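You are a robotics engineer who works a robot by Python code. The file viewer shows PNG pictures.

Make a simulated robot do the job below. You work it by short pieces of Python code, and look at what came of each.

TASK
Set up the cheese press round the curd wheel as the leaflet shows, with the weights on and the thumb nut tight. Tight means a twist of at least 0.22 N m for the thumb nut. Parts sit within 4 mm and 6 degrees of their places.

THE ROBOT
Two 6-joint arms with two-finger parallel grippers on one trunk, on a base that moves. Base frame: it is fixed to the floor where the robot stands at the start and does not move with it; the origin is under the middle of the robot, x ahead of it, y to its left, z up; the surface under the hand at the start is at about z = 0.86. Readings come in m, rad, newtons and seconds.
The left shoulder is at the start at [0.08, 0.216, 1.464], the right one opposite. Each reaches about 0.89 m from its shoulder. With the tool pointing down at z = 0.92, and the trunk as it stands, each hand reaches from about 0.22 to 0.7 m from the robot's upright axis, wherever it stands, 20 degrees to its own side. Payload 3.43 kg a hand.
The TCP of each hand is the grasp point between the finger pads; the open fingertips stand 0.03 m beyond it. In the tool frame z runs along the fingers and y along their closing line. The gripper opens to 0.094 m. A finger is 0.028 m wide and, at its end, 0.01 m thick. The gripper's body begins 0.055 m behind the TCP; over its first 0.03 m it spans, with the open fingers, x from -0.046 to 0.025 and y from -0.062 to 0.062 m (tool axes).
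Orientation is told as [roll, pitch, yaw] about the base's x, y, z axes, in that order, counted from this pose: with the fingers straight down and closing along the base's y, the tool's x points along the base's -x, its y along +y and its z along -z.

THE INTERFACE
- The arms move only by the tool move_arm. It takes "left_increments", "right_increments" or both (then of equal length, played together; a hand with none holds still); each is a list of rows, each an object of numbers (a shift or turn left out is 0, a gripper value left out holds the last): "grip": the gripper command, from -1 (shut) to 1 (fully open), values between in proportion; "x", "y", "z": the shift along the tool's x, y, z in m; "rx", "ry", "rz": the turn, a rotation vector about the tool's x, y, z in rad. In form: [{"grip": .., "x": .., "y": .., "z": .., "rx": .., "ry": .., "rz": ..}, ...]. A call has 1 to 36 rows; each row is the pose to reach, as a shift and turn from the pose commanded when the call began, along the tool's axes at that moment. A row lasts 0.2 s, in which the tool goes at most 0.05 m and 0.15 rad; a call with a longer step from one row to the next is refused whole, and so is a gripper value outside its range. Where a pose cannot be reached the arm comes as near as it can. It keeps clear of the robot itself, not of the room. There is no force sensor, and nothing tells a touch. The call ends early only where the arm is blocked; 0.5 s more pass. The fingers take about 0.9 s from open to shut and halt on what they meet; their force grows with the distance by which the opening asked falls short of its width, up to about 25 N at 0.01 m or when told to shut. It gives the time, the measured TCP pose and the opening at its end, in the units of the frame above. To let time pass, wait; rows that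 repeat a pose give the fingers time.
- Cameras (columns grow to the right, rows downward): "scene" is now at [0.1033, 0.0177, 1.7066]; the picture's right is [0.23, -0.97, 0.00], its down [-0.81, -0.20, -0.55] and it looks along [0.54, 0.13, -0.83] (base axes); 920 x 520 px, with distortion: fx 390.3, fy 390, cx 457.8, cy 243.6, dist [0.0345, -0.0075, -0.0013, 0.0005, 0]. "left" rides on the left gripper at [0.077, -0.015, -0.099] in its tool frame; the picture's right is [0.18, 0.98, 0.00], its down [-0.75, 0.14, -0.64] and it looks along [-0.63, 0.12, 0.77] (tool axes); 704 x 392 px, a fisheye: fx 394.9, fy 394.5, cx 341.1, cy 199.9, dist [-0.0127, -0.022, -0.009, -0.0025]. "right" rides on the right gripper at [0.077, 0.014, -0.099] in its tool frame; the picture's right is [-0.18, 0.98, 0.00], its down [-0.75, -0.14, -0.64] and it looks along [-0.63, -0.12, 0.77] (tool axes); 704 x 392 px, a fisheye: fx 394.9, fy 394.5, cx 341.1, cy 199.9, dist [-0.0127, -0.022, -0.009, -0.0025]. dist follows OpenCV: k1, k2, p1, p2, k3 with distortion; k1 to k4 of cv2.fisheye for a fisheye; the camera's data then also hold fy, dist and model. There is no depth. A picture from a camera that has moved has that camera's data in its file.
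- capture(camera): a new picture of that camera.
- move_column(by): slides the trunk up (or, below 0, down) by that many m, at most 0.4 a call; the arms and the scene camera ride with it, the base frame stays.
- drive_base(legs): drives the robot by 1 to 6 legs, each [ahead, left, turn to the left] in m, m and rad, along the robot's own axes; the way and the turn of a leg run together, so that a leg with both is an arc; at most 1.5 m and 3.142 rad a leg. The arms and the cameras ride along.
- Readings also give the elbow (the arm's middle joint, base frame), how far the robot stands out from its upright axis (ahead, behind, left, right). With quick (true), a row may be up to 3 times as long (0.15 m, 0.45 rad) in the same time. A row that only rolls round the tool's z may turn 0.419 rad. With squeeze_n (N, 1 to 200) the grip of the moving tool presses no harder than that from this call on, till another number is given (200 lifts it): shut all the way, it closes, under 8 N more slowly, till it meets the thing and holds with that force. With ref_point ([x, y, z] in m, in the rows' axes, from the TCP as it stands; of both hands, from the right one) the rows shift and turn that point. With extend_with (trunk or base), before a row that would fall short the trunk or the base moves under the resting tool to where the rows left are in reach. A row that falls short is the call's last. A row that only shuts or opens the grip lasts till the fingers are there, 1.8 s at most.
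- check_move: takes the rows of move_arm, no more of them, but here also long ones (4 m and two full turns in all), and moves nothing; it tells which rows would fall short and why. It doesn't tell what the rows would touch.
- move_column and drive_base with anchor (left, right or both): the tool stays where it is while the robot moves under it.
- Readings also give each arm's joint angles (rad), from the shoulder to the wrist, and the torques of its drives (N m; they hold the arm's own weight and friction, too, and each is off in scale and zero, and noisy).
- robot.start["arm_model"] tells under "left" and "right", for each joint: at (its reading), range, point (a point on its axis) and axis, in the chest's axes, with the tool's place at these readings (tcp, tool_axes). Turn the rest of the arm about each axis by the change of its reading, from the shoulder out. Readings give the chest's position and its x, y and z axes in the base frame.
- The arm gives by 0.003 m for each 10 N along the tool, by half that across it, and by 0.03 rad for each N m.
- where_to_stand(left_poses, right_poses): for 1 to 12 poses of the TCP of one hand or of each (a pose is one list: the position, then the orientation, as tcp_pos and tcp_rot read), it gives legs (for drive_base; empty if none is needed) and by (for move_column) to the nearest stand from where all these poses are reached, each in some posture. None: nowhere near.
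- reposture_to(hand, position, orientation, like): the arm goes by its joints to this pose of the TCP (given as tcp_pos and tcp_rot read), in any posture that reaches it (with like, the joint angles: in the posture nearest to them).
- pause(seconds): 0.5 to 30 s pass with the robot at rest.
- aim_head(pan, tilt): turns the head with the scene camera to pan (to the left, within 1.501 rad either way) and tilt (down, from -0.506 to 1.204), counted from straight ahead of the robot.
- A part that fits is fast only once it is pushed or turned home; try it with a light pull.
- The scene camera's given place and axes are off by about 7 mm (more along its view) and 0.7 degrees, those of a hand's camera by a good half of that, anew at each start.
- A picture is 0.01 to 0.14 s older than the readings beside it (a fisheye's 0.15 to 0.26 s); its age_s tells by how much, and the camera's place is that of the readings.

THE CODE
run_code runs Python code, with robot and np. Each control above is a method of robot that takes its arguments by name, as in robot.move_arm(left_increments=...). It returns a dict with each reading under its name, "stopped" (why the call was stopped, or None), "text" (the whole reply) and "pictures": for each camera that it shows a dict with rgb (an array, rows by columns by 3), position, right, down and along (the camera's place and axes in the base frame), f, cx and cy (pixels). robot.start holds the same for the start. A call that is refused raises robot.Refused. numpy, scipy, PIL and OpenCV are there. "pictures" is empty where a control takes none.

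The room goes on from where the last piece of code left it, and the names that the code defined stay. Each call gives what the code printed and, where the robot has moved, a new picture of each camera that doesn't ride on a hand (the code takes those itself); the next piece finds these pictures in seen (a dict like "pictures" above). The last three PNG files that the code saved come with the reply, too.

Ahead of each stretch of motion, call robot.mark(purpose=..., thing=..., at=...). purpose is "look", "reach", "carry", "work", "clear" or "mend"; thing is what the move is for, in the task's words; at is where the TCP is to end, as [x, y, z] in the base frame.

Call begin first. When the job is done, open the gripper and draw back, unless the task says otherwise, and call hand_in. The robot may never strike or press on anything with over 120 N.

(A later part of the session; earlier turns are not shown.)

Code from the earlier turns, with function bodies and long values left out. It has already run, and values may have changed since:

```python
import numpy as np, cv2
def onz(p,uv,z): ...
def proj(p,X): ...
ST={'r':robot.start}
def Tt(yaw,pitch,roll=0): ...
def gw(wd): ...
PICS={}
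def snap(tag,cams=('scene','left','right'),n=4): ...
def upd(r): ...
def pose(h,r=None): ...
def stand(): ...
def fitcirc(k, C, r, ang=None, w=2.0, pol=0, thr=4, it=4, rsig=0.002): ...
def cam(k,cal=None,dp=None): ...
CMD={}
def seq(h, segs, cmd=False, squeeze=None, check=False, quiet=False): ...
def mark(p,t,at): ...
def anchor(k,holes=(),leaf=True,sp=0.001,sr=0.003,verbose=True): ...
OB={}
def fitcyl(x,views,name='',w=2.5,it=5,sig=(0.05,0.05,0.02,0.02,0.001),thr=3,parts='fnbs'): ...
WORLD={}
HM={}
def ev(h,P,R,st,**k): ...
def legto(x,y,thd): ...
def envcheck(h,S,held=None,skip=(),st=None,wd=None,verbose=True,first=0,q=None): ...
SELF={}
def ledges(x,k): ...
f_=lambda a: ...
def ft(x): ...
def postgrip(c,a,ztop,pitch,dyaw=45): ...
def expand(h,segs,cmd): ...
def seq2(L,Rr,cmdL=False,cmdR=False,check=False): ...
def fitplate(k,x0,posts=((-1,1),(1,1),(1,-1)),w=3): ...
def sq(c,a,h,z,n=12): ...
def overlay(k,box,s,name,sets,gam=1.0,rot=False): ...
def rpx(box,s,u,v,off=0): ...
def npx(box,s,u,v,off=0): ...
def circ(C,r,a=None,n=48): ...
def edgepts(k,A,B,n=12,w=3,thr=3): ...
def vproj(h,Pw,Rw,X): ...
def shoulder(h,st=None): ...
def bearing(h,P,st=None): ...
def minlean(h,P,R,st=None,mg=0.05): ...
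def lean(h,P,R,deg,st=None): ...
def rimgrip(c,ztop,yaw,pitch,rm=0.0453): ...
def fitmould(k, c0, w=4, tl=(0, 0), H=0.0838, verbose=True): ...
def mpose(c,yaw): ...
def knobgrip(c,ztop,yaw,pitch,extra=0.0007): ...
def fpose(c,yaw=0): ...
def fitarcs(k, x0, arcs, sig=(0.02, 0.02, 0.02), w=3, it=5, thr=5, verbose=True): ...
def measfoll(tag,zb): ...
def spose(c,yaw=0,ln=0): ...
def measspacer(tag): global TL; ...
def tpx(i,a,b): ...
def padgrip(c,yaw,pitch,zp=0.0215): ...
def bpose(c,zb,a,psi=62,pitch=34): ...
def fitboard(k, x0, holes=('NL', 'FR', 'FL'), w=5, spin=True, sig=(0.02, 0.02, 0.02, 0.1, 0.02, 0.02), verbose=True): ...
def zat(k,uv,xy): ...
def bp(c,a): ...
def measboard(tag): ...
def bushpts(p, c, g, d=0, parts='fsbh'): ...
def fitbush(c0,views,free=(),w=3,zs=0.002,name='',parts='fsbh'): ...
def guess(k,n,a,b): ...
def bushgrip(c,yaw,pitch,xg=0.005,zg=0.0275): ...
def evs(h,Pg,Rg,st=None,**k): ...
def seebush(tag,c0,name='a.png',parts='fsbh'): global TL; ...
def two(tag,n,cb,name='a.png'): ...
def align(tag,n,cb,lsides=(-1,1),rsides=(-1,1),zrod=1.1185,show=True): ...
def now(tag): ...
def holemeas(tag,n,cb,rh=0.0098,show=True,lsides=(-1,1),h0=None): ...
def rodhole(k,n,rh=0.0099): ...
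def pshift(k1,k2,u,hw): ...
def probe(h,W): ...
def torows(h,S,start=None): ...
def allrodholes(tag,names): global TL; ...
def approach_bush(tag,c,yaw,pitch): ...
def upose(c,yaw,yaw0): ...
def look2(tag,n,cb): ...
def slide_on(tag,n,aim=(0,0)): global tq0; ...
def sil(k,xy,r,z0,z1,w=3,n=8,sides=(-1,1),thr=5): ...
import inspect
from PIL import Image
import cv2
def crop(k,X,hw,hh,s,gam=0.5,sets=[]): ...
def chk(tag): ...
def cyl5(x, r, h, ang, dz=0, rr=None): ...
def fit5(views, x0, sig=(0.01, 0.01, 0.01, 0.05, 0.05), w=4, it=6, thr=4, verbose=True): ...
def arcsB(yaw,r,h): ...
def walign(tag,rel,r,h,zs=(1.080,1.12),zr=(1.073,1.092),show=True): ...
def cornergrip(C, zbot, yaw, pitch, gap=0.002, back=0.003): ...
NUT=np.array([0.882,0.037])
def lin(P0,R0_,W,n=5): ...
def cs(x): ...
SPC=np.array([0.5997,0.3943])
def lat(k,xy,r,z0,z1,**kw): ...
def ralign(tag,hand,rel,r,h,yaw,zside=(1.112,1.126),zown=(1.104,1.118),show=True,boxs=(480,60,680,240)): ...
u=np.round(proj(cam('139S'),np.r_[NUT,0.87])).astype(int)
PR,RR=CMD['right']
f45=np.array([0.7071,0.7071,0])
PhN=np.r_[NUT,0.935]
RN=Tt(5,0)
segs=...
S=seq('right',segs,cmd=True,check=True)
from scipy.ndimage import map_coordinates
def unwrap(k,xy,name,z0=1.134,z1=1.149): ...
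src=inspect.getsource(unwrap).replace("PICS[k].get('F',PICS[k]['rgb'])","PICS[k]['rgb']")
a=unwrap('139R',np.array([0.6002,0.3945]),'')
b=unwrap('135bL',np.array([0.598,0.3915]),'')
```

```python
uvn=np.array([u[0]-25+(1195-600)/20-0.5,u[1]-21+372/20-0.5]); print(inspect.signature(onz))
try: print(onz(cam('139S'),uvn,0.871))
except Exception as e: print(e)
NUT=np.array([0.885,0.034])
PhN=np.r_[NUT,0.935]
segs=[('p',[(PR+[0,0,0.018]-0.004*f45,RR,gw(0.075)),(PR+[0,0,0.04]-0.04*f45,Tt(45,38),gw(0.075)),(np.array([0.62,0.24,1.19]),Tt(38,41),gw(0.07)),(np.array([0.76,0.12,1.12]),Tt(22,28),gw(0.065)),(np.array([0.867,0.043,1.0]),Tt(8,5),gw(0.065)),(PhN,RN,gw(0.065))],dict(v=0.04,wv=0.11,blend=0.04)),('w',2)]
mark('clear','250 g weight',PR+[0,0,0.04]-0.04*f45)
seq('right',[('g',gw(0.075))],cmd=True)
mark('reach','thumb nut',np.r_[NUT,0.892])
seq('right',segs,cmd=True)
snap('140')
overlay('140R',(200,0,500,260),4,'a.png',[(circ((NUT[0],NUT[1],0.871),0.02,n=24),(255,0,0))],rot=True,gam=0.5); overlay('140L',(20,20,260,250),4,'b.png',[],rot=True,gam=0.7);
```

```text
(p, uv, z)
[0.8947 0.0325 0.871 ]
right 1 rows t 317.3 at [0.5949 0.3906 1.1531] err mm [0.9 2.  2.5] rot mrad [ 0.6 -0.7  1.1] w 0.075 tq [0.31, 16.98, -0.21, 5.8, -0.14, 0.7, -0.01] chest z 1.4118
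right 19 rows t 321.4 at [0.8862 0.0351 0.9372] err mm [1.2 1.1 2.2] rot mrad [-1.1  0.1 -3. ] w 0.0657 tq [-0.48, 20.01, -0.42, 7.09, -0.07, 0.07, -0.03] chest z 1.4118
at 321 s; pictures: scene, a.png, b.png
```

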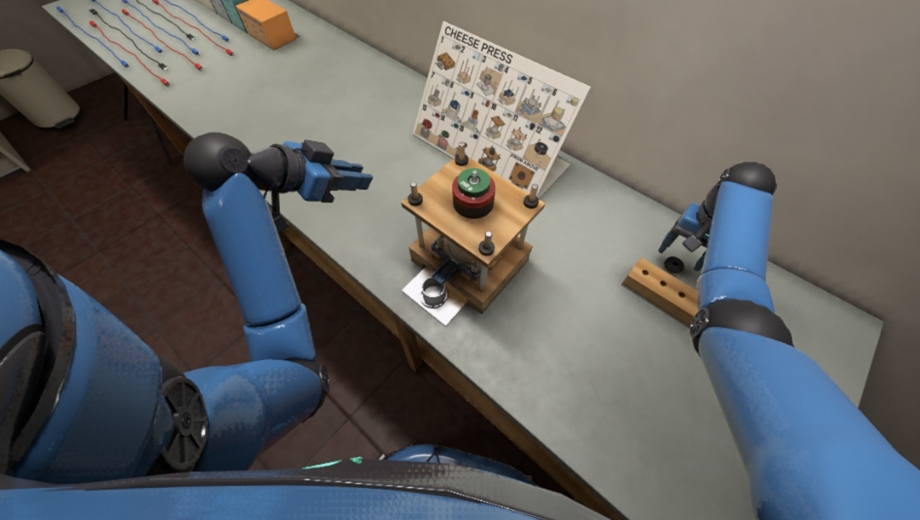

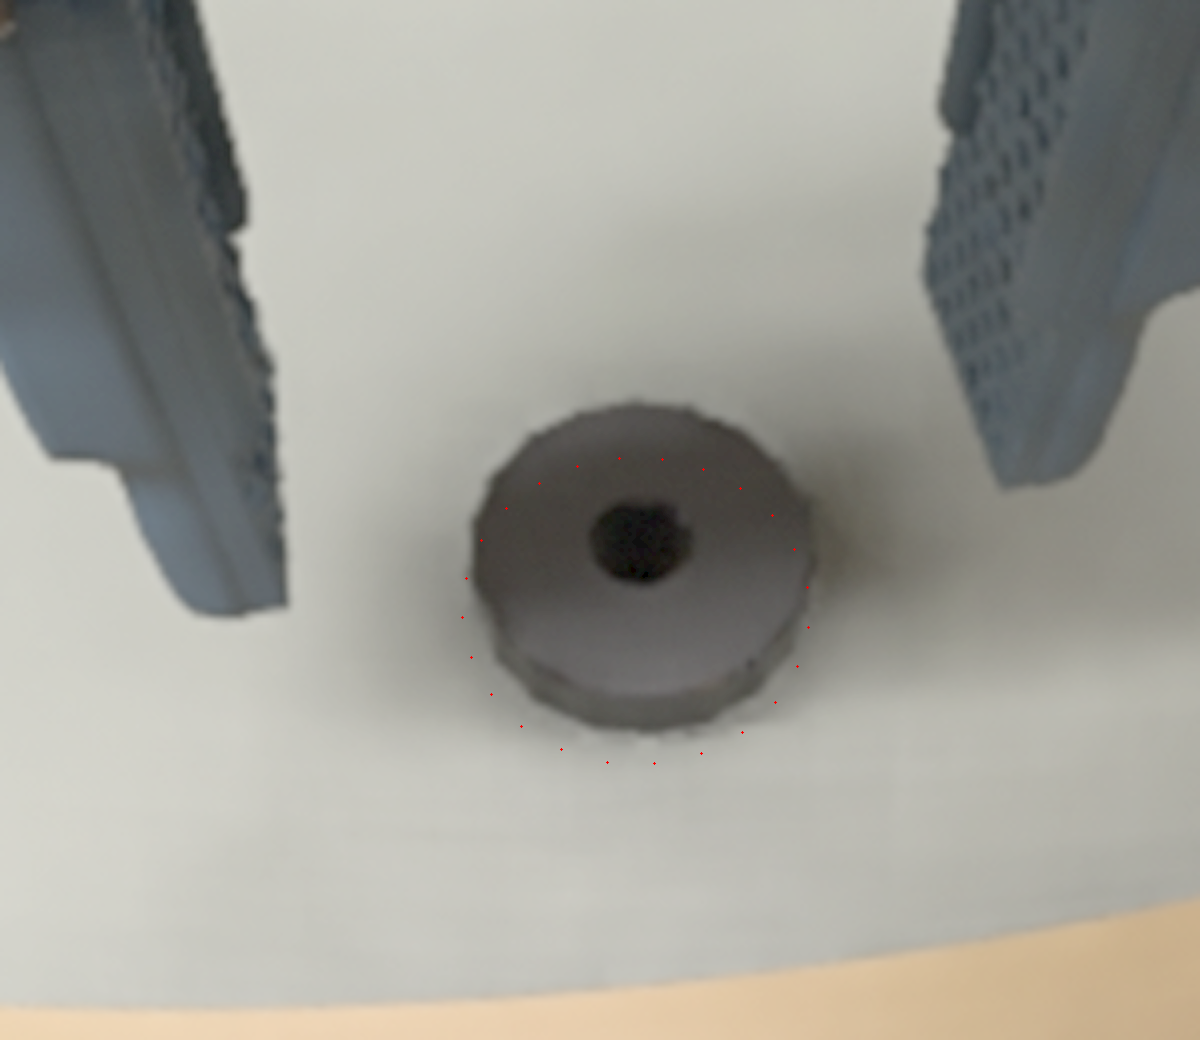

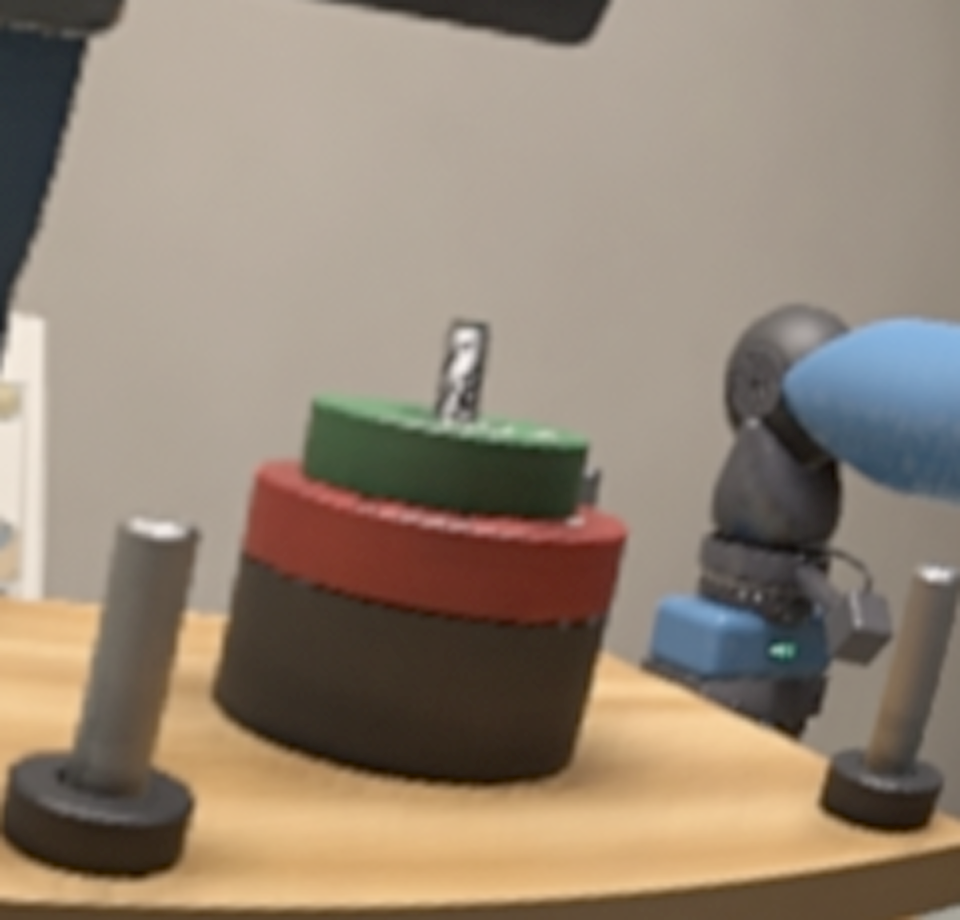

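```python
Xn=np.array([0.892,0.034,0.868]); out=[]
for k in PICS:
    try: p=cam(k)
    except Exception as e: continue
    d=Xn-p['position']; 
    if d@p['along']<=0.05: continue
    uv=proj(p,Xn); Hh,Ww=PICS[k]['rgb'].shape[:2]
    if 15<uv[0]<Ww-15 and 10<uv[1]<Hh-10: out.append((round(np.linalg.norm(d),2),k,round(np.degrees(np.arcsin(-d[2]/np.linalg.norm(d)))),round(np.degrees(np.arctan2(d[1],d[0]))),uv))
out.sort(key=lambda a:a[0]); print([o[:4] for o in out if o[1][-1]!='S'][:40])
sel=[o for o in out if o[1][-1]!='S'][:12]
ims=[]
for dd,k,el,be,uv in sel:
    hw=int(max(14,0.04/dd*395)); u=np.round(uv).astype(int); im=np.asarray(PICS[k]['rgb']); im=np.pad(im,((hw,hw),(hw,hw),(0,0)))[u[1]:u[1]+2*hw,u[0]:u[0]+2*hw][::-1,::-1]
    im=cv2.resize(np.ascontiguousarray(im),(360,360),interpolation=cv2.INTER_CUBIC); im=(255*(im/255.)**0.6).astype(np.uint8); cv2.putText(im,k,(5,20),0,0.7,(255,0,0),2); ims.append(im)
while len(ims)<12: ims.append(np.zeros((360,360,3),np.uint8))
Image.fromarray(np.vstack([np.hstack(ims[i:i+4]) for i in (0,4,8)])).save('a.png')
```

```text
[(np.float64(0.19), '140R', 62, -6), (np.float64(0.3), '30R', 25, -83), (np.float64(0.3), '31R', 25, -83), (np.float64(0.31), '32R', 29, -83), (np.float64(0.32), '29R', 31, -84), (np.float64(0.4), '55R', 18, -27), (np.float64(0.4), '56R', 18, -27), (np.float64(0.41), '28R', 48, -84), (np.float64(0.42), '54R', 24, -26), (np.float64(0.42), '68R', 14, 37), (np.float64(0.42), '69R', 15, 36), (np.float64(0.43), '70R', 19, 36), (np.float64(0.46), '67R', 20, 38), (np.float64(0.52), '33R', 22, -40), (np.float64(0.52), '34R', 21, -40), (np.float64(0.52), '50R', 35, -21), (np.float64(0.52), '118R', 10, -9), (np.float64(0.52), '119R', 9, -9), (np.float64(0.52), '120R', 13, -9), (np.float64(0.54), '117R', 16, -8), (np.float64(0.56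), '52R', 26, -39), (np.float64(0.56), '53R', 25, -39), (np.float64(0.57), '0R', 24, 8), (np.float64(0.57), '35R', 31, -40), (np.float64(0.57), '45R', 23, -45), (np.float64(0.58), '44R', 24, -46), (np.float64(0.59), '51R', 31, -38), (np.float64(0.59), '60R', 25, -42), (np.float64(0.6), '1R', 32, 13), (np.float64(0.6), '58R', 27, -42), (np.float64(0.6), '59R', 27, -42), (np.float64(0.6), '66R', 30, -45), (np.float64(0.61), '57R', 28, -42), (np.float64(0.61), '65R', 31, -45), (np.float64(0.62), '64R', 33, -45), (np.float64(0.64), '26R', 15, -36), (np.float64(0.68), '0L', 20, -26), (np.float64(0.72), '1L', 25, -37), (np.float64(0.81), '50L', 20, -41), (np.float64(0.81), '51L', 20, -41)]
at 321 s; pictures: a.png
```

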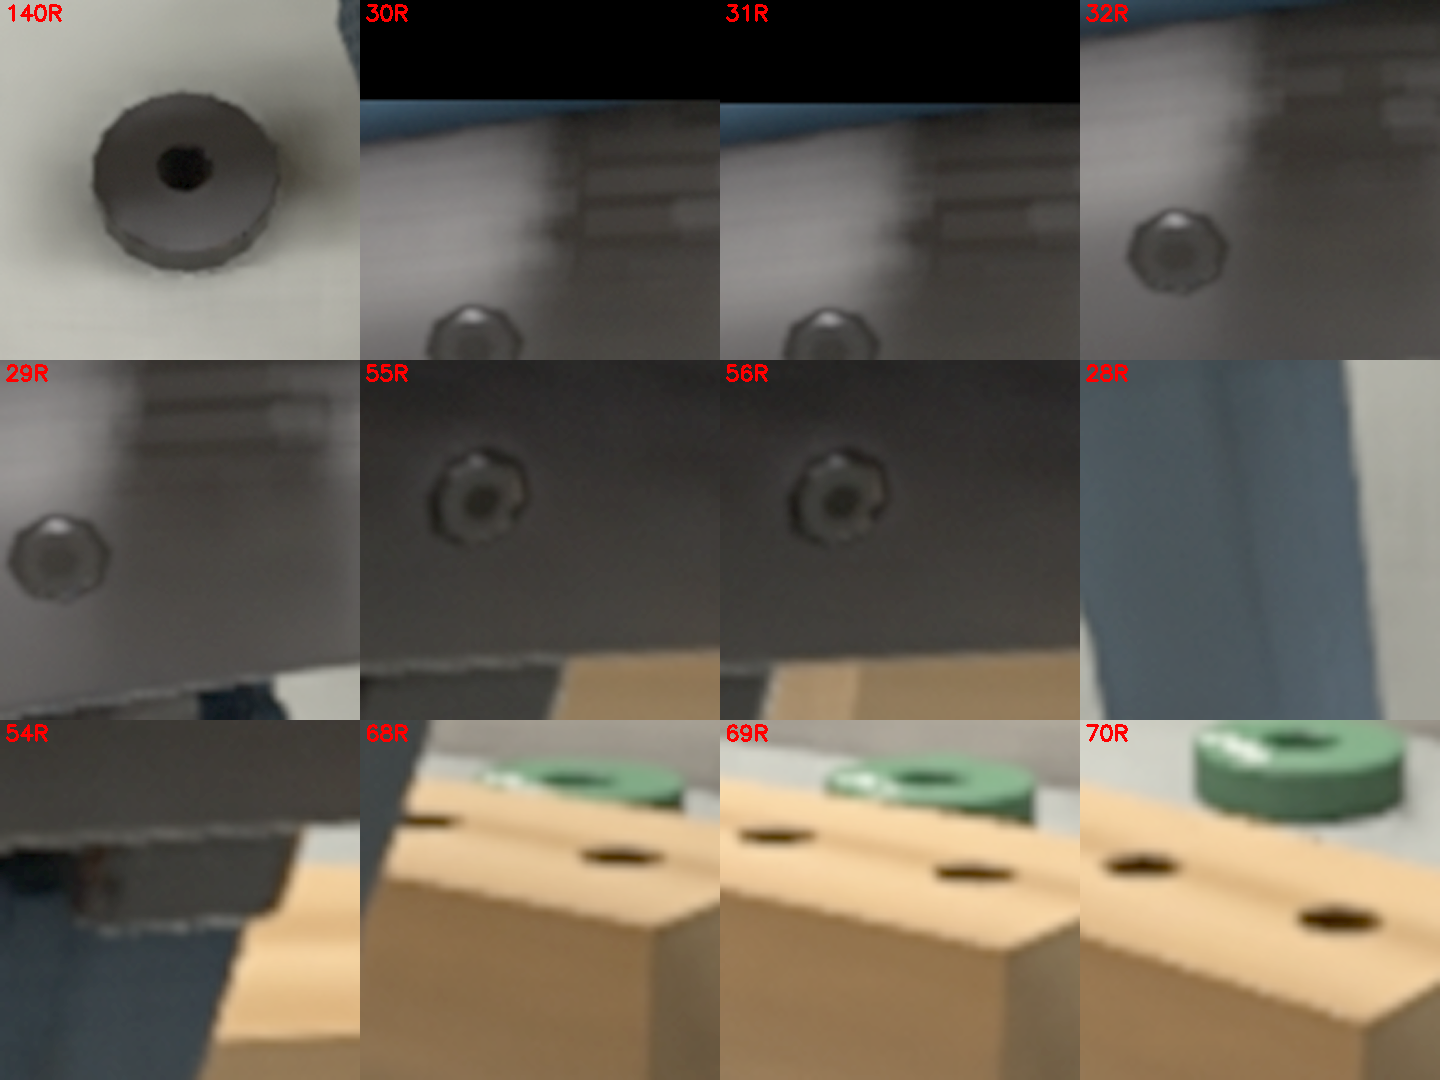

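```python
p=cam('140R'); c0=onz(p,rpx((200,0,500,260),4,(641,541)) if False else np.array([500-641/4-0.5,260-541/4-0.5]),0.868); print(c0)
xN=fitcyl(np.r_[c0[:2],0.868,0.0198,0.859],['140R'],'',sig=(0.05,0.05,0.02,0.02,0.0001),parts='fb',w=4)
b=fitcirc('140R',xN[:3],0.006,pol=1); print(b['c'],b['r'],b['rms'])
a=overlay('140R',(280,65,400,185),8,'a.png',[(circ((xN[0],xN[1],xN[2]),xN[3],n=36),(255,0,0)),(circ((xN[0],xN[1],xN[4]),xN[3],n=36),(0,255,0)),(circ(b['c'],b['r'],n=16),(255,255,0))],rot=True,gam=0.5)
for k in ('126S','127S'):
    try:
        g=fitcyl(OB['green'].copy(),[k],'',sig=(0.05,0.05,0.0001,0.0001,0.0001),parts='fb',w=4); n_=fitcyl(xN.copy(),[k],'',sig=(0.05,0.05,0.0001,0.0001,0.0001),parts='fb',w=4)
        print(k,'green off',np.round((g-OB['green'])[:2]*1000,1),'nut off',np.round((n_-xN)[:2]*1000,1))
    except Exception as e: print(e)
n_=fitcyl(xN.copy(),['139S'],'',sig=(0.05,0.05,0.01,0.01,0.0001),parts='fb',w=4)
```

```text
[0.8949 0.0324 0.868 ]
         [0.8938 0.0323 0.869  0.0205 0.859 ] rms 0.36 [('140R', 36)]
[0.8943 0.0325 0.869 ] 0.00606602297958418 0.2309820810699684
         [0.9805 0.0863 0.8729 0.029  0.8588] rms 0.13 [('126S', 40)]
         [0.895  0.0309 0.869  0.0205 0.859 ] rms 0.29 [('126S', 39)]
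126S green off [ 0.8 -1. ] nut off [ 1.2 -1.4]
         [0.9815 0.0864 0.8729 0.029  0.8588] rms 0.1 [('127S', 24)]
         [0.8956 0.0302 0.869  0.0205 0.859 ] rms 0.24 [('127S', 32)]
127S green off [ 1.8 -0.9] nut off [ 1.8 -2.1]
         [0.8908 0.0318 0.8749 0.0198 0.859 ] rms 0.12 [('139S', 37)]
at 321 s; pictures: a.png
```

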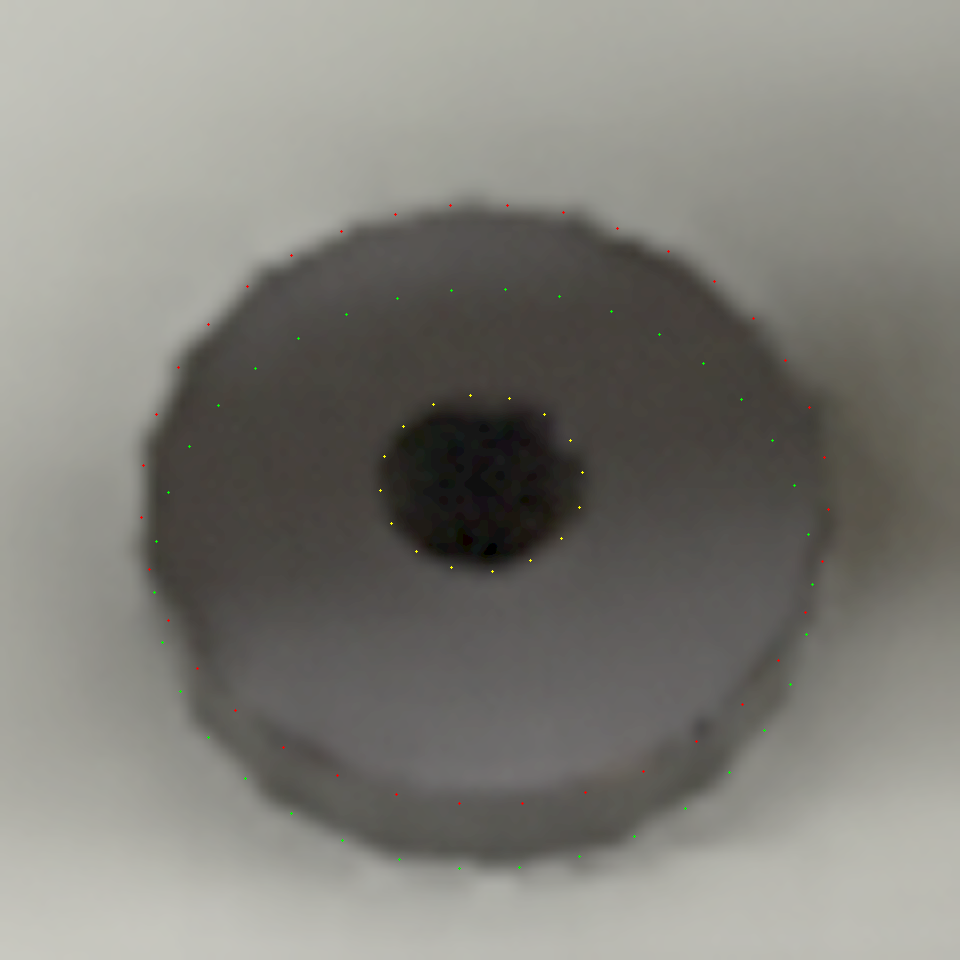

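```python
PgN=np.array([0.8932,0.0324,0.859+0.0025+0.030]); eR=np.array([0.0007,0.0007,0.0017])
WORLD.pop('nut',None)
segs=[('p',[(PgN-eR+[-0.001,0,0.02],RN,gw(0.06)),(PgN-eR,RN,gw(0.056))],dict(v=0.014,blend=0.01)),('w',3)]
seq('right',segs,cmd=True)
snap('141',('right',))
x1=fitcyl(xN.copy(),['141R'],'',sig=(0.05,0.05,0.02,0.02,0.0001),parts='fb',w=5)
b1=fitcirc('141R',x1[:3],0.006,pol=1); print(b1['c'],b1['r'],b1['rms'])
print(pose('right')[0])
a=overlay('141R',(270,50,420,200),7,'a.png',[(circ((x1[0],x1[1],x1[2]),x1[3],n=36),(255,0,0)),(circ((x1[0],x1[1],x1[4]),x1[3],n=36),(0,255,0)),(circ(b1['c'],b1['r'],n=16),(255,255,0))],rot=True,gam=0.5)
x2=fitcyl(xN.copy(),['140R','141R'],'',sig=(0.05,0.05,0.02,0.02,0.02),parts='fb',w=5)
```

```text
right 8 rows t 323.1 at [0.8935 0.0331 0.892 ] err mm [1.  1.4 2.2] rot mrad [-2.5  2.4 -1.7] w 0.056 tq [-0.27, 20.85, -0.24, 6.39, -0.05, -0.07, 0.0] chest z 1.4118
         [0.895  0.0324 0.8691 0.0209 0.859 ] rms 0.29 [('141R', 31)]
[0.8951 0.0327 0.8691] 0.005755331784281036 0.2946098600049103
[0.8935 0.0331 0.892 ]
         [0.8894 0.0329 0.8771 0.0195 0.8677] rms 0.42 [('140R', 36), ('141R', 31)]
at 323 s; pictures: scene, a.png
```

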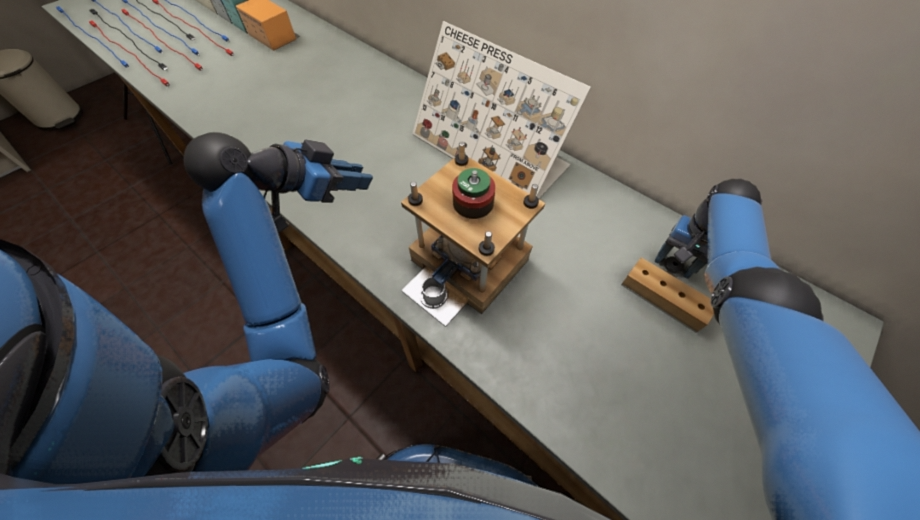

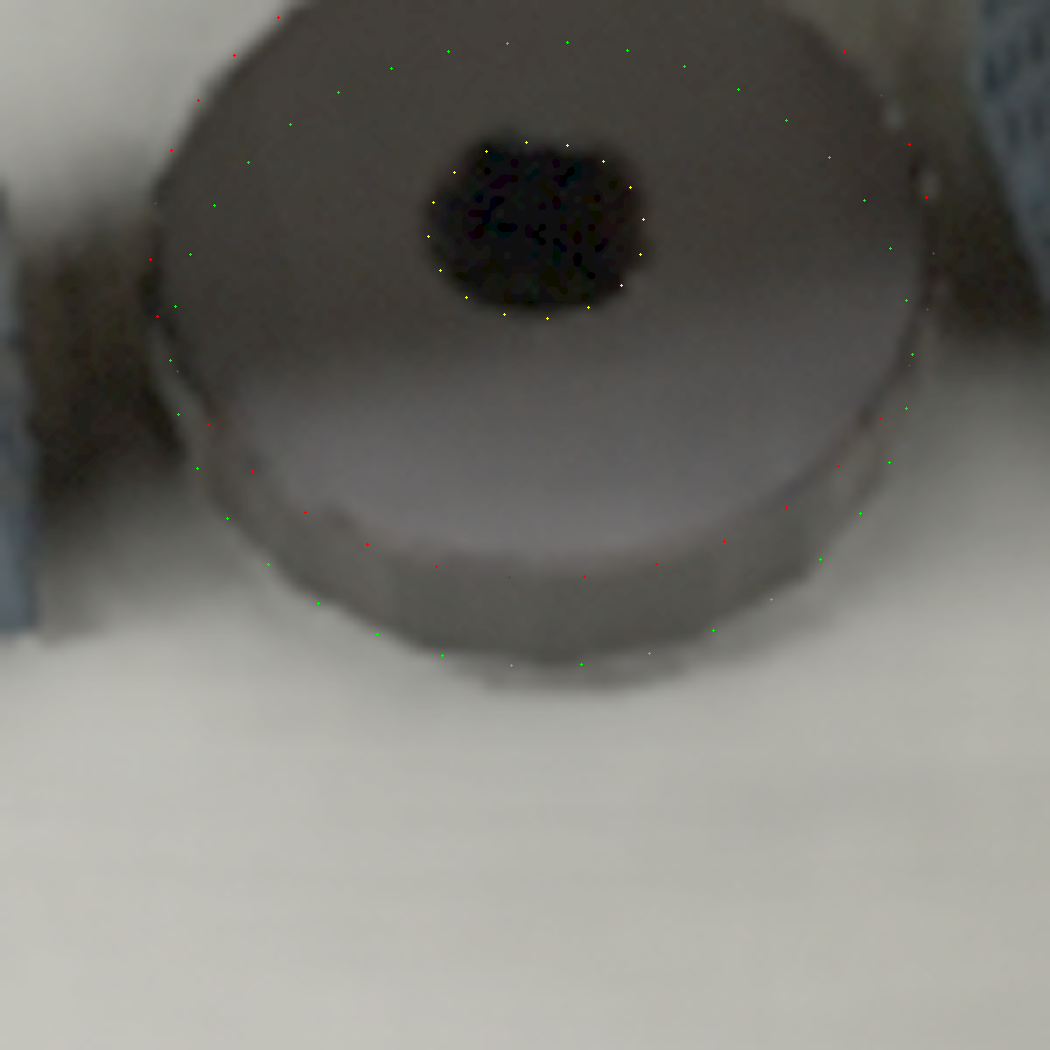

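```python
snap('141b',('right',),n=12)
im=np.asarray(PICS['141bR']['rgb'])[85:215,275:425][::-1,::-1]; im=cv2.resize(np.ascontiguousarray(im),None,fx=8,fy=8,interpolation=cv2.INTER_CUBIC); im=np.clip((im/160.)**0.6*255,0,255).astype(np.uint8); Image.fromarray(im).save('a.png')
for zt in (0.869,0.873,0.877,0.881):
    o=[]
    for k in ('140R','141bR'):
        p=cam(k); c0=onz(p,proj(p,np.array([0.8945,0.0325,0.869])),zt); sc=np.linalg.norm(c0-p['position'])/np.linalg.norm(np.array([0.8945,0.0325,0.869])-p['position'])
        x=fitcyl(np.r_[c0,0.0206*sc,zt-0.01*sc],[k],'',sig=(0.05,0.05,0.00001,0.02,0.02),parts='fb',w=3)
    # hub arc
    pt=onz(cam('141bR'),np.array([420-560/7-0.5,200-695/7-0.5]),0.859); print('  zt',zt,'hub front',np.round(pt,4),'r',round(np.linalg.norm(pt[:2]-x[:2]),4))
for k,go in (('126S',(0.0008,-0.001)),('127S',(0.0018,-0.0009))):
    n_=fitcyl(np.array([0.891,0.032,0.875,0.0198,0.865]),[k],'',sig=(0.05,0.05,0.00001,0.02,0.02),parts='fs',w=2); print('   minus green off',np.round(n_[:2]-go,4))
```

```text
[0.8939 0.0323 0.869  0.0205 0.8587] rms 0.34 [('140R', 37)]
         [0.8951 0.0324 0.869  0.0208 0.8585] rms 0.28 [('141bR', 32)]
  zt 0.869 hub front [0.8724 0.0337 0.859 ] r 0.0227
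         [0.8917 0.0326 0.873  0.02   0.863 ] rms 0.34 [('140R', 37)]
         [0.8924 0.0327 0.873  0.0202 0.8629] rms 0.28 [('141bR', 32)]
  zt 0.873 hub front [0.8724 0.0337 0.859 ] r 0.02
         [0.8895 0.0328 0.877  0.0195 0.8672] rms 0.34 [('140R', 37)]
         [0.8896 0.033  0.877  0.0195 0.8672] rms 0.28 [('141bR', 32)]
  zt 0.877 hub front [0.8724 0.0337 0.859 ] r 0.0172
         [0.8874 0.0331 0.881  0.019  0.8715] rms 0.34 [('140R', 37)]
         [0.8868 0.0333 0.881  0.0188 0.8715] rms 0.28 [('141bR', 32)]
  zt 0.881 hub front [0.8724 0.0337 0.859 ] r 0.0144
         [0.8899 0.0316 0.875  0.0203 0.865 ] rms 0.08 [('126S', 36)]
   minus green off [0.8891 0.0326]
         [0.8893 0.0305 0.875  0.0215 0.865 ] rms 0.11 [('127S', 31)]
   minus green off [0.8875 0.0314]
at 323 s; pictures: a.png
```

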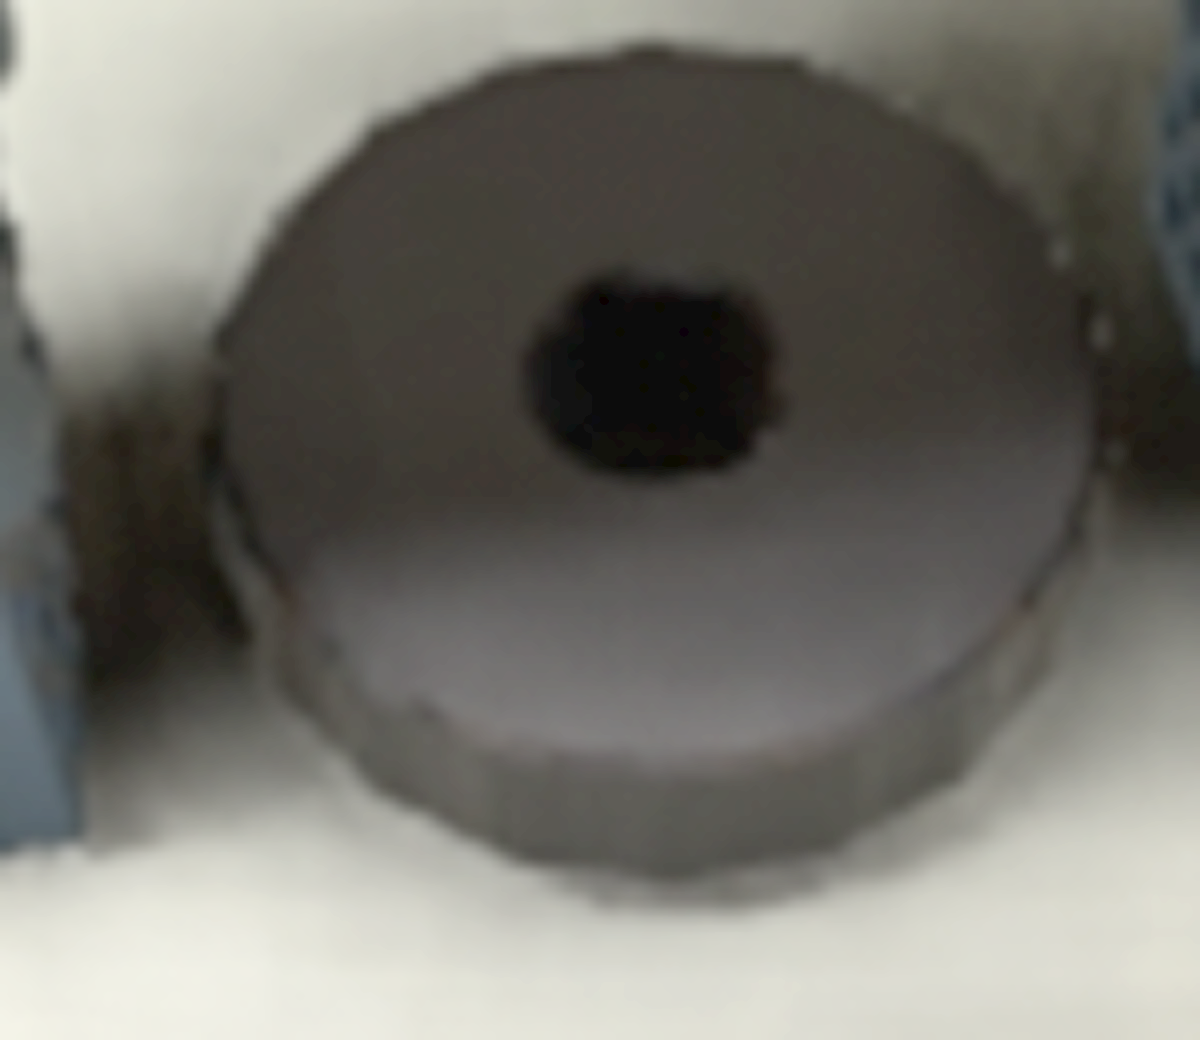

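```python
PR,RR=CMD['right']
seq('right',[('p',[(PR+[-0.0031,-0.0003,0.001],RR,gw(0.05))],dict(v=0.01)),('w',1),('g',-1),('w',1)],cmd=True,squeeze=12)
snap('142',('right',),n=8)
P,R=pose('right')
for zt in (0.875,0.877):
    x=fitcyl(np.r_[0.8896+(0.877-zt)*0.7,0.033,zt,0.0195,zt-0.0098],['142R'],'',sig=(0.05,0.05,0.00001,0.02,0.02),parts='fb',w=3); print(R.T@(x[:3]-P))
im=np.asarray(PICS['142R']['rgb'])[85:215,265:435][::-1,::-1]; im=cv2.resize(np.ascontiguousarray(im),None,fx=7,fy=7,interpolation=cv2.INTER_CUBIC); im=np.clip((im/160.)**0.6*255,0,255).astype(np.uint8); Image.fromarray(im).save('a.png')
```

```text
right 4 rows t 325.0 at [0.8904 0.0326 0.8925] err mm [1.  1.2 1.7] rot mrad [-2.1  4.8 -2.3] w 0.0386 tq [0.01, 20.82, -0.3, 5.72, -0.07, 0.03, -0.03] chest z 1.4118
         [0.89   0.0326 0.875  0.0198 0.866 ] rms 0.33 [('142R', 28)]
[0.0002 0.0001 0.0175]
         [0.8886 0.0328 0.877  0.0195 0.8682] rms 0.33 [('142R', 28)]
[0.0016 0.0004 0.0156]
at 325 s; pictures: scene, a.png
```

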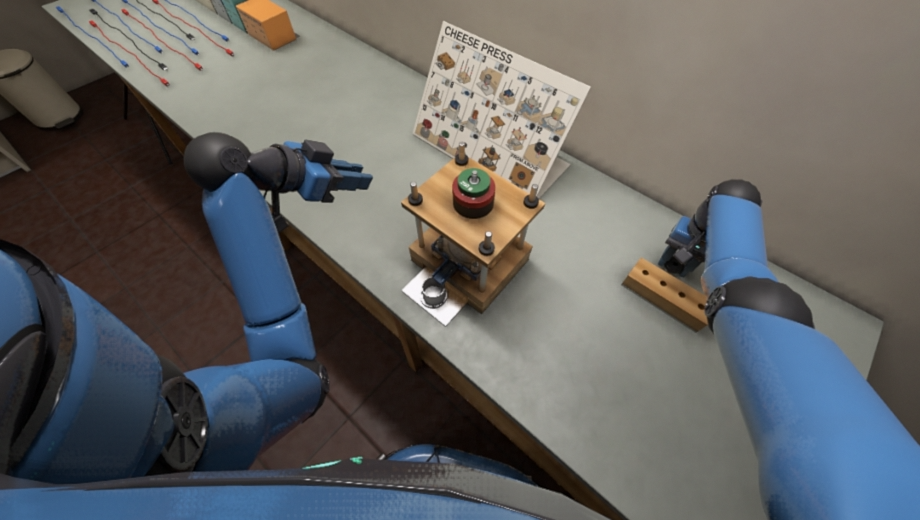

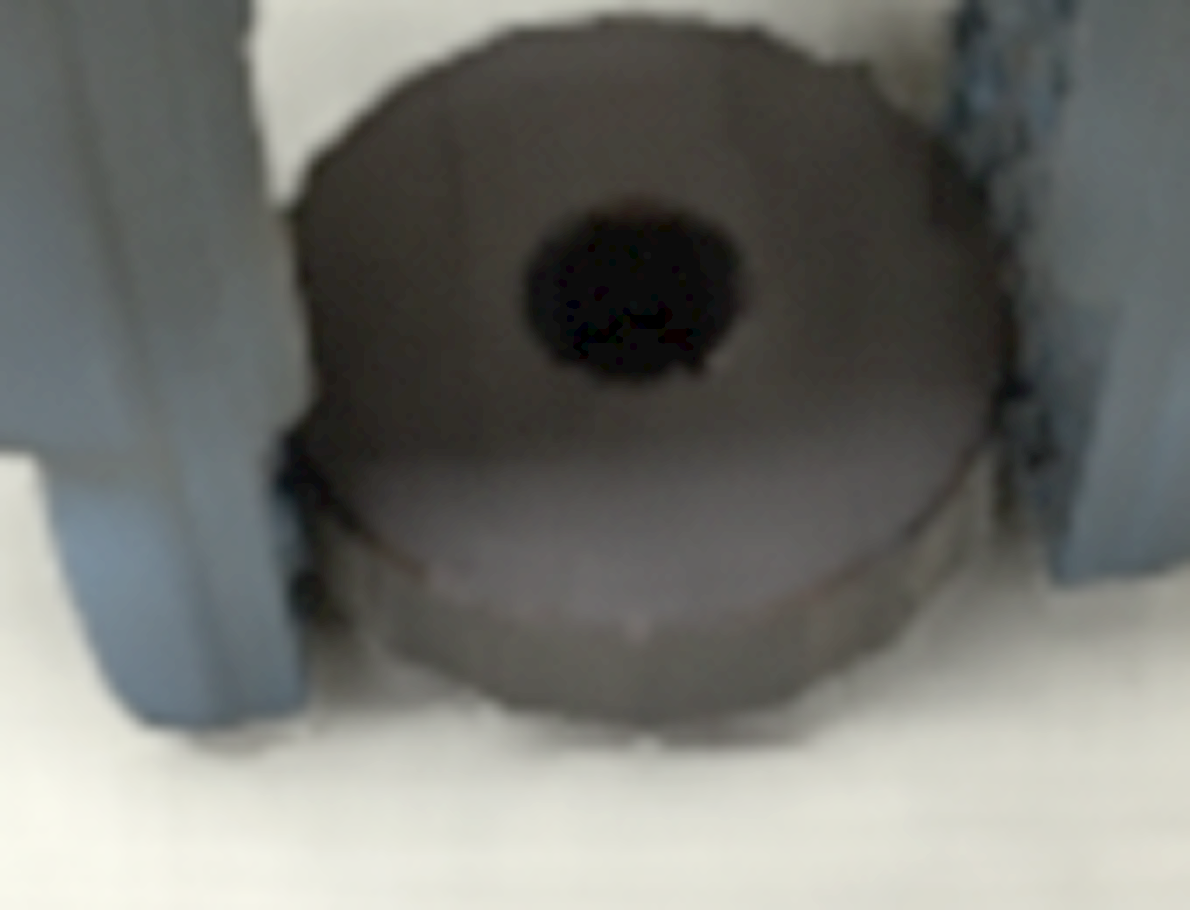

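```python
print(stand()); s0=stand()
for back in (0.03,0.05,0.07,0.09,0.11):
    st=(s0[0]+back*np.cos(np.radians(240)),s0[1]+back*np.sin(np.radians(240)),s0[2],1.503)
    o=[]
    for z in (1.165,1.195):
        e=ev('right',np.r_[SPC,z],Tt(60,0),st,wd=0.05,skip=('stud','spindle','green','lhand')); o.append('%s q6 %.2f q2 %.2f q4 %.2f clr %d'%('ok' if e['e']<1e-3 else '!!',e['q'][5],e['q'][1],e['q'][3],e['clr']*1000))
    print(back,o,evs('left',*CMD['left'],st=st,wd=0.02,skip=('lhand',)))
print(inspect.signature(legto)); print(SELF.keys() if isinstance(SELF,dict) else SELF); print(HM.keys())
print(ST['r']['stands out'],ST['r']['trunk travel left (down, up)'])
```

```text
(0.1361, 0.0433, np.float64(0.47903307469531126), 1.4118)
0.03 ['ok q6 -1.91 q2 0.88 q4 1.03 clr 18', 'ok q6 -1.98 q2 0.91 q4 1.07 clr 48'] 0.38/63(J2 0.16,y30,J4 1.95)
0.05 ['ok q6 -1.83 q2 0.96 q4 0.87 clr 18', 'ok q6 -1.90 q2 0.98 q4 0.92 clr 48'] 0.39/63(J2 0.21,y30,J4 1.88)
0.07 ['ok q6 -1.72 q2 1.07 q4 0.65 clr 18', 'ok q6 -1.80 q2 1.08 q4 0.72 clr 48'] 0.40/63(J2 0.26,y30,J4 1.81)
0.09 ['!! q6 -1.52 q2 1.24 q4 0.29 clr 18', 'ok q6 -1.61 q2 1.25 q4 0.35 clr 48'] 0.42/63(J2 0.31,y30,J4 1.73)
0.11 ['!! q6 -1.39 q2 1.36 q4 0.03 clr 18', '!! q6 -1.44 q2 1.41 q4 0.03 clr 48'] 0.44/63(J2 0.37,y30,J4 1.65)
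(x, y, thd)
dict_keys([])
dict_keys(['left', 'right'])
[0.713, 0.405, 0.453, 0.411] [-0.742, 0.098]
at 325 s; pictures: none, as the robot has not moved
```

```python
mark('carry','thumb nut',[0.5997,0.3943,1.185])
pl0=pose('left')[0].copy(); pr0=pose('right')[0].copy(); off0=pr0-CMD['right'][0]
r=robot.move_column(by=0.093,anchor='left'); upd(r); print(r['stopped'],stand(),pose('left')[0],pose('right')[0],r['right_gripper_width'])
back=0.058; tx,ty=s0[0]+back*np.cos(np.radians(240)),s0[1]+back*np.sin(np.radians(240))
leg=legto(tx,ty,np.degrees(s0[2])); print(leg)
```

```text
None (0.1364, 0.0436, np.float64(0.4789869845252712), 1.502) [0.4531 0.5491 1.149 ] [0.89   0.0325 0.9846] 0.0385
[-0.049290688010661915, -0.031339204831764444, 0.0]
at 327 s; pictures: scene
```

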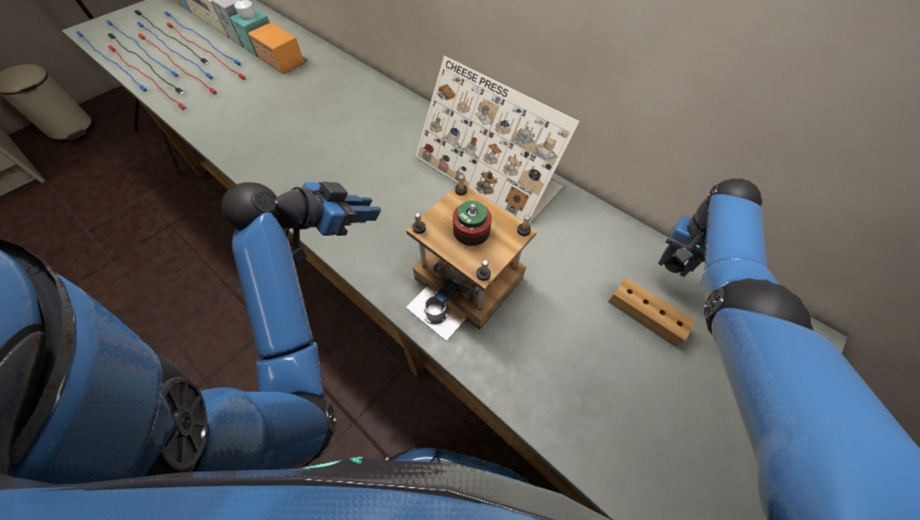

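```python
r=robot.drive_base(legs=[leg],anchor='left'); upd(r); print(r['stopped'],stand(),(tx,ty),pose('left')[0],pose('right')[0],r['right_gripper_width'])
print(np.round(r['right_joint angles'],2))
Pn,Rn=pose('right'); CMD['right']=(Pn-off0,Rn); CMD['left']=pose('left')
for z in (1.163,1.195):
    e=ev('right',np.r_[SPC,z],Tt(60,0),stand(),wd=0.05,skip=('stud','spindle','green','lhand')); print(z,e['e'],np.round(e['q'],2))
print(np.degrees(np.arctan2(*(SPC-shoulder('right')[:2])[::-1])))
W=[(np.array([0.80,0.17,1.17]),Tt(70,0)),(np.array([0.70,0.31,1.195]),Tt(150,0)),(np.r_[SPC,1.193],Tt(222,0))]
print(probe('right',W))
W2=W+[(np.r_[SPC,1.18],Tt(y,0)) for y in (170,120,60)]
print(probe('right',W2))
print(probe('right',[(np.array([0.80,0.17,1.17]),Tt(30,0)),(np.r_[SPC,1.18],Tt(60,0))]+[(np.r_[SPC,1.17],Tt(y,0)) for y in (20,-20,-60,-90,-105)]))
```

```text
None (0.108, -0.0049, np.float64(0.4789869845252712), 1.5018) (np.float64(0.10709999999999997), np.float64(-0.006929473419497428)) [0.4539 0.5513 1.1491] [ 0.8614 -0.0159  0.9851] 0.0385
[ 0.24  0.86  0.    0.51 -0.   -1.37  0.16]
1.163 1.097746147440464e-05 [-0.57  0.99  0.    0.81 -0.   -1.8  -0.  ]
1.195 9.011038863317567e-06 [-0.57  1.01  0.    0.87 -0.   -1.87 -0.  ]
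59.90016475016753
every row is in reach
every row is in reach
every row is in reach
at 329 s; pictures: scene
```

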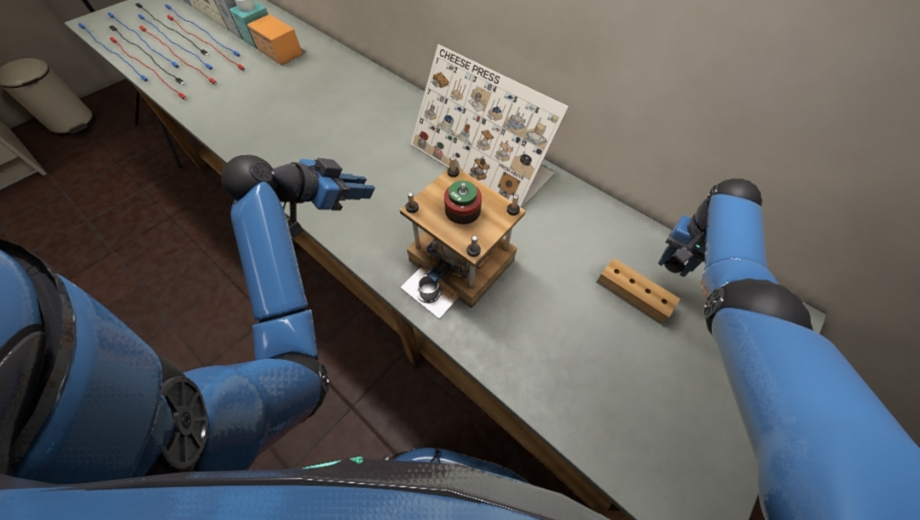

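```python
Pn,Rn=CMD['right']
heldN=np.vstack([circ((0,0,z),0.02,n=24) for z in (0.017,0.025,0.035)])
WORLD.pop('lhand',None)
segs=[('p',[(np.array([0.845,0.07,1.10]),Tt(55,0),-1),(np.array([0.785,0.20,1.185]),Tt(112,0),-1),(np.array([0.70,0.315,1.197]),Tt(165,0),-1),(np.r_[SPC,1.193]-[0.001,0.001,0],Tt(210,0),-1)],dict(v=0.035,wv=0.135,blend=0.05)),('w',3)]
S=seq('right',segs,cmd=True,check=True); envcheck('right',S,held=heldN,wd=0.039)
print(np.round(ST['r']['left_elbow'],3))
```

```text
31 rows: every row is in reach
clearance 59 76 94 112 129 147 162 168 176 184 171 159 149 140 126 108 90 73 58 48 43 42 42 36 17 5 8 15 15 15 15 min 4.6 ('stud:fing/held', 26)
[0.143 0.324 1.16 ]
at 329 s; pictures: scene
```

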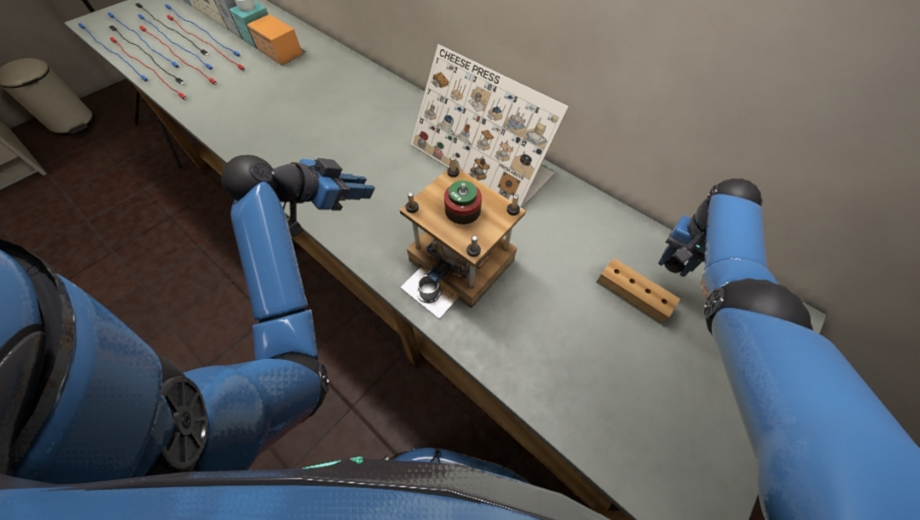

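```python
segs=[('p',[(np.array([0.845,0.07,1.10]),Tt(55,0),-1),(np.array([0.785,0.20,1.187]),Tt(112,0),-1),(np.array([0.70,0.315,1.20]),Tt(165,0),-1),(np.r_[SPC,1.195]-[0.001,0.001,0],Tt(210,0),-1)],dict(v=0.035,wv=0.135,blend=0.05)),('w',3)]
seq('right',segs,cmd=True)
snap('143',n=8); anchor('143L')
P,R=pose('right'); relN=np.array([0.0002,0.0001,0.0175]); xc=P+R@relN; print(xc,np.round(ST['r']['right_joint angles'],2))
ns=[(circ(xc,0.0198,n=24),(255,255,0)),(circ(xc-[0,0,0.009],0.0198,n=24),(0,255,0)),(np.vstack([circ((SPC[0],SPC[1],z),rr,n=24) for z,rr in ((1.1315,0.029),(1.1515,0.0042))]),(0,255,255))]
overlay('143R',(240,0,460,230),5,'a.png',ns,rot=True,gam=0.6); overlay('143L',(90,130,220,250),9,'b.png',ns,rot=True,gam=0.7);
```

```text
right 31 rows t 335.8 at [0.5972 0.3925 1.1978] err mm [-1.5 -0.8  2.8] rot mrad [-3.   1.2  5.9] w 0.0385 tq [-0.19, 23.44, -0.53, 6.48, -0.06, 0.11, 0.0] chest z 1.5017
143L anchored on 11 [] [ 0.8 -0.2  0.3  0.7  2.1  0.7] res px 0.07
[0.5974 0.3924 1.1803] [-0.57  1.01  0.    0.88  0.   -1.89 -2.62]
at 336 s; pictures: scene, a.png, b.png
```

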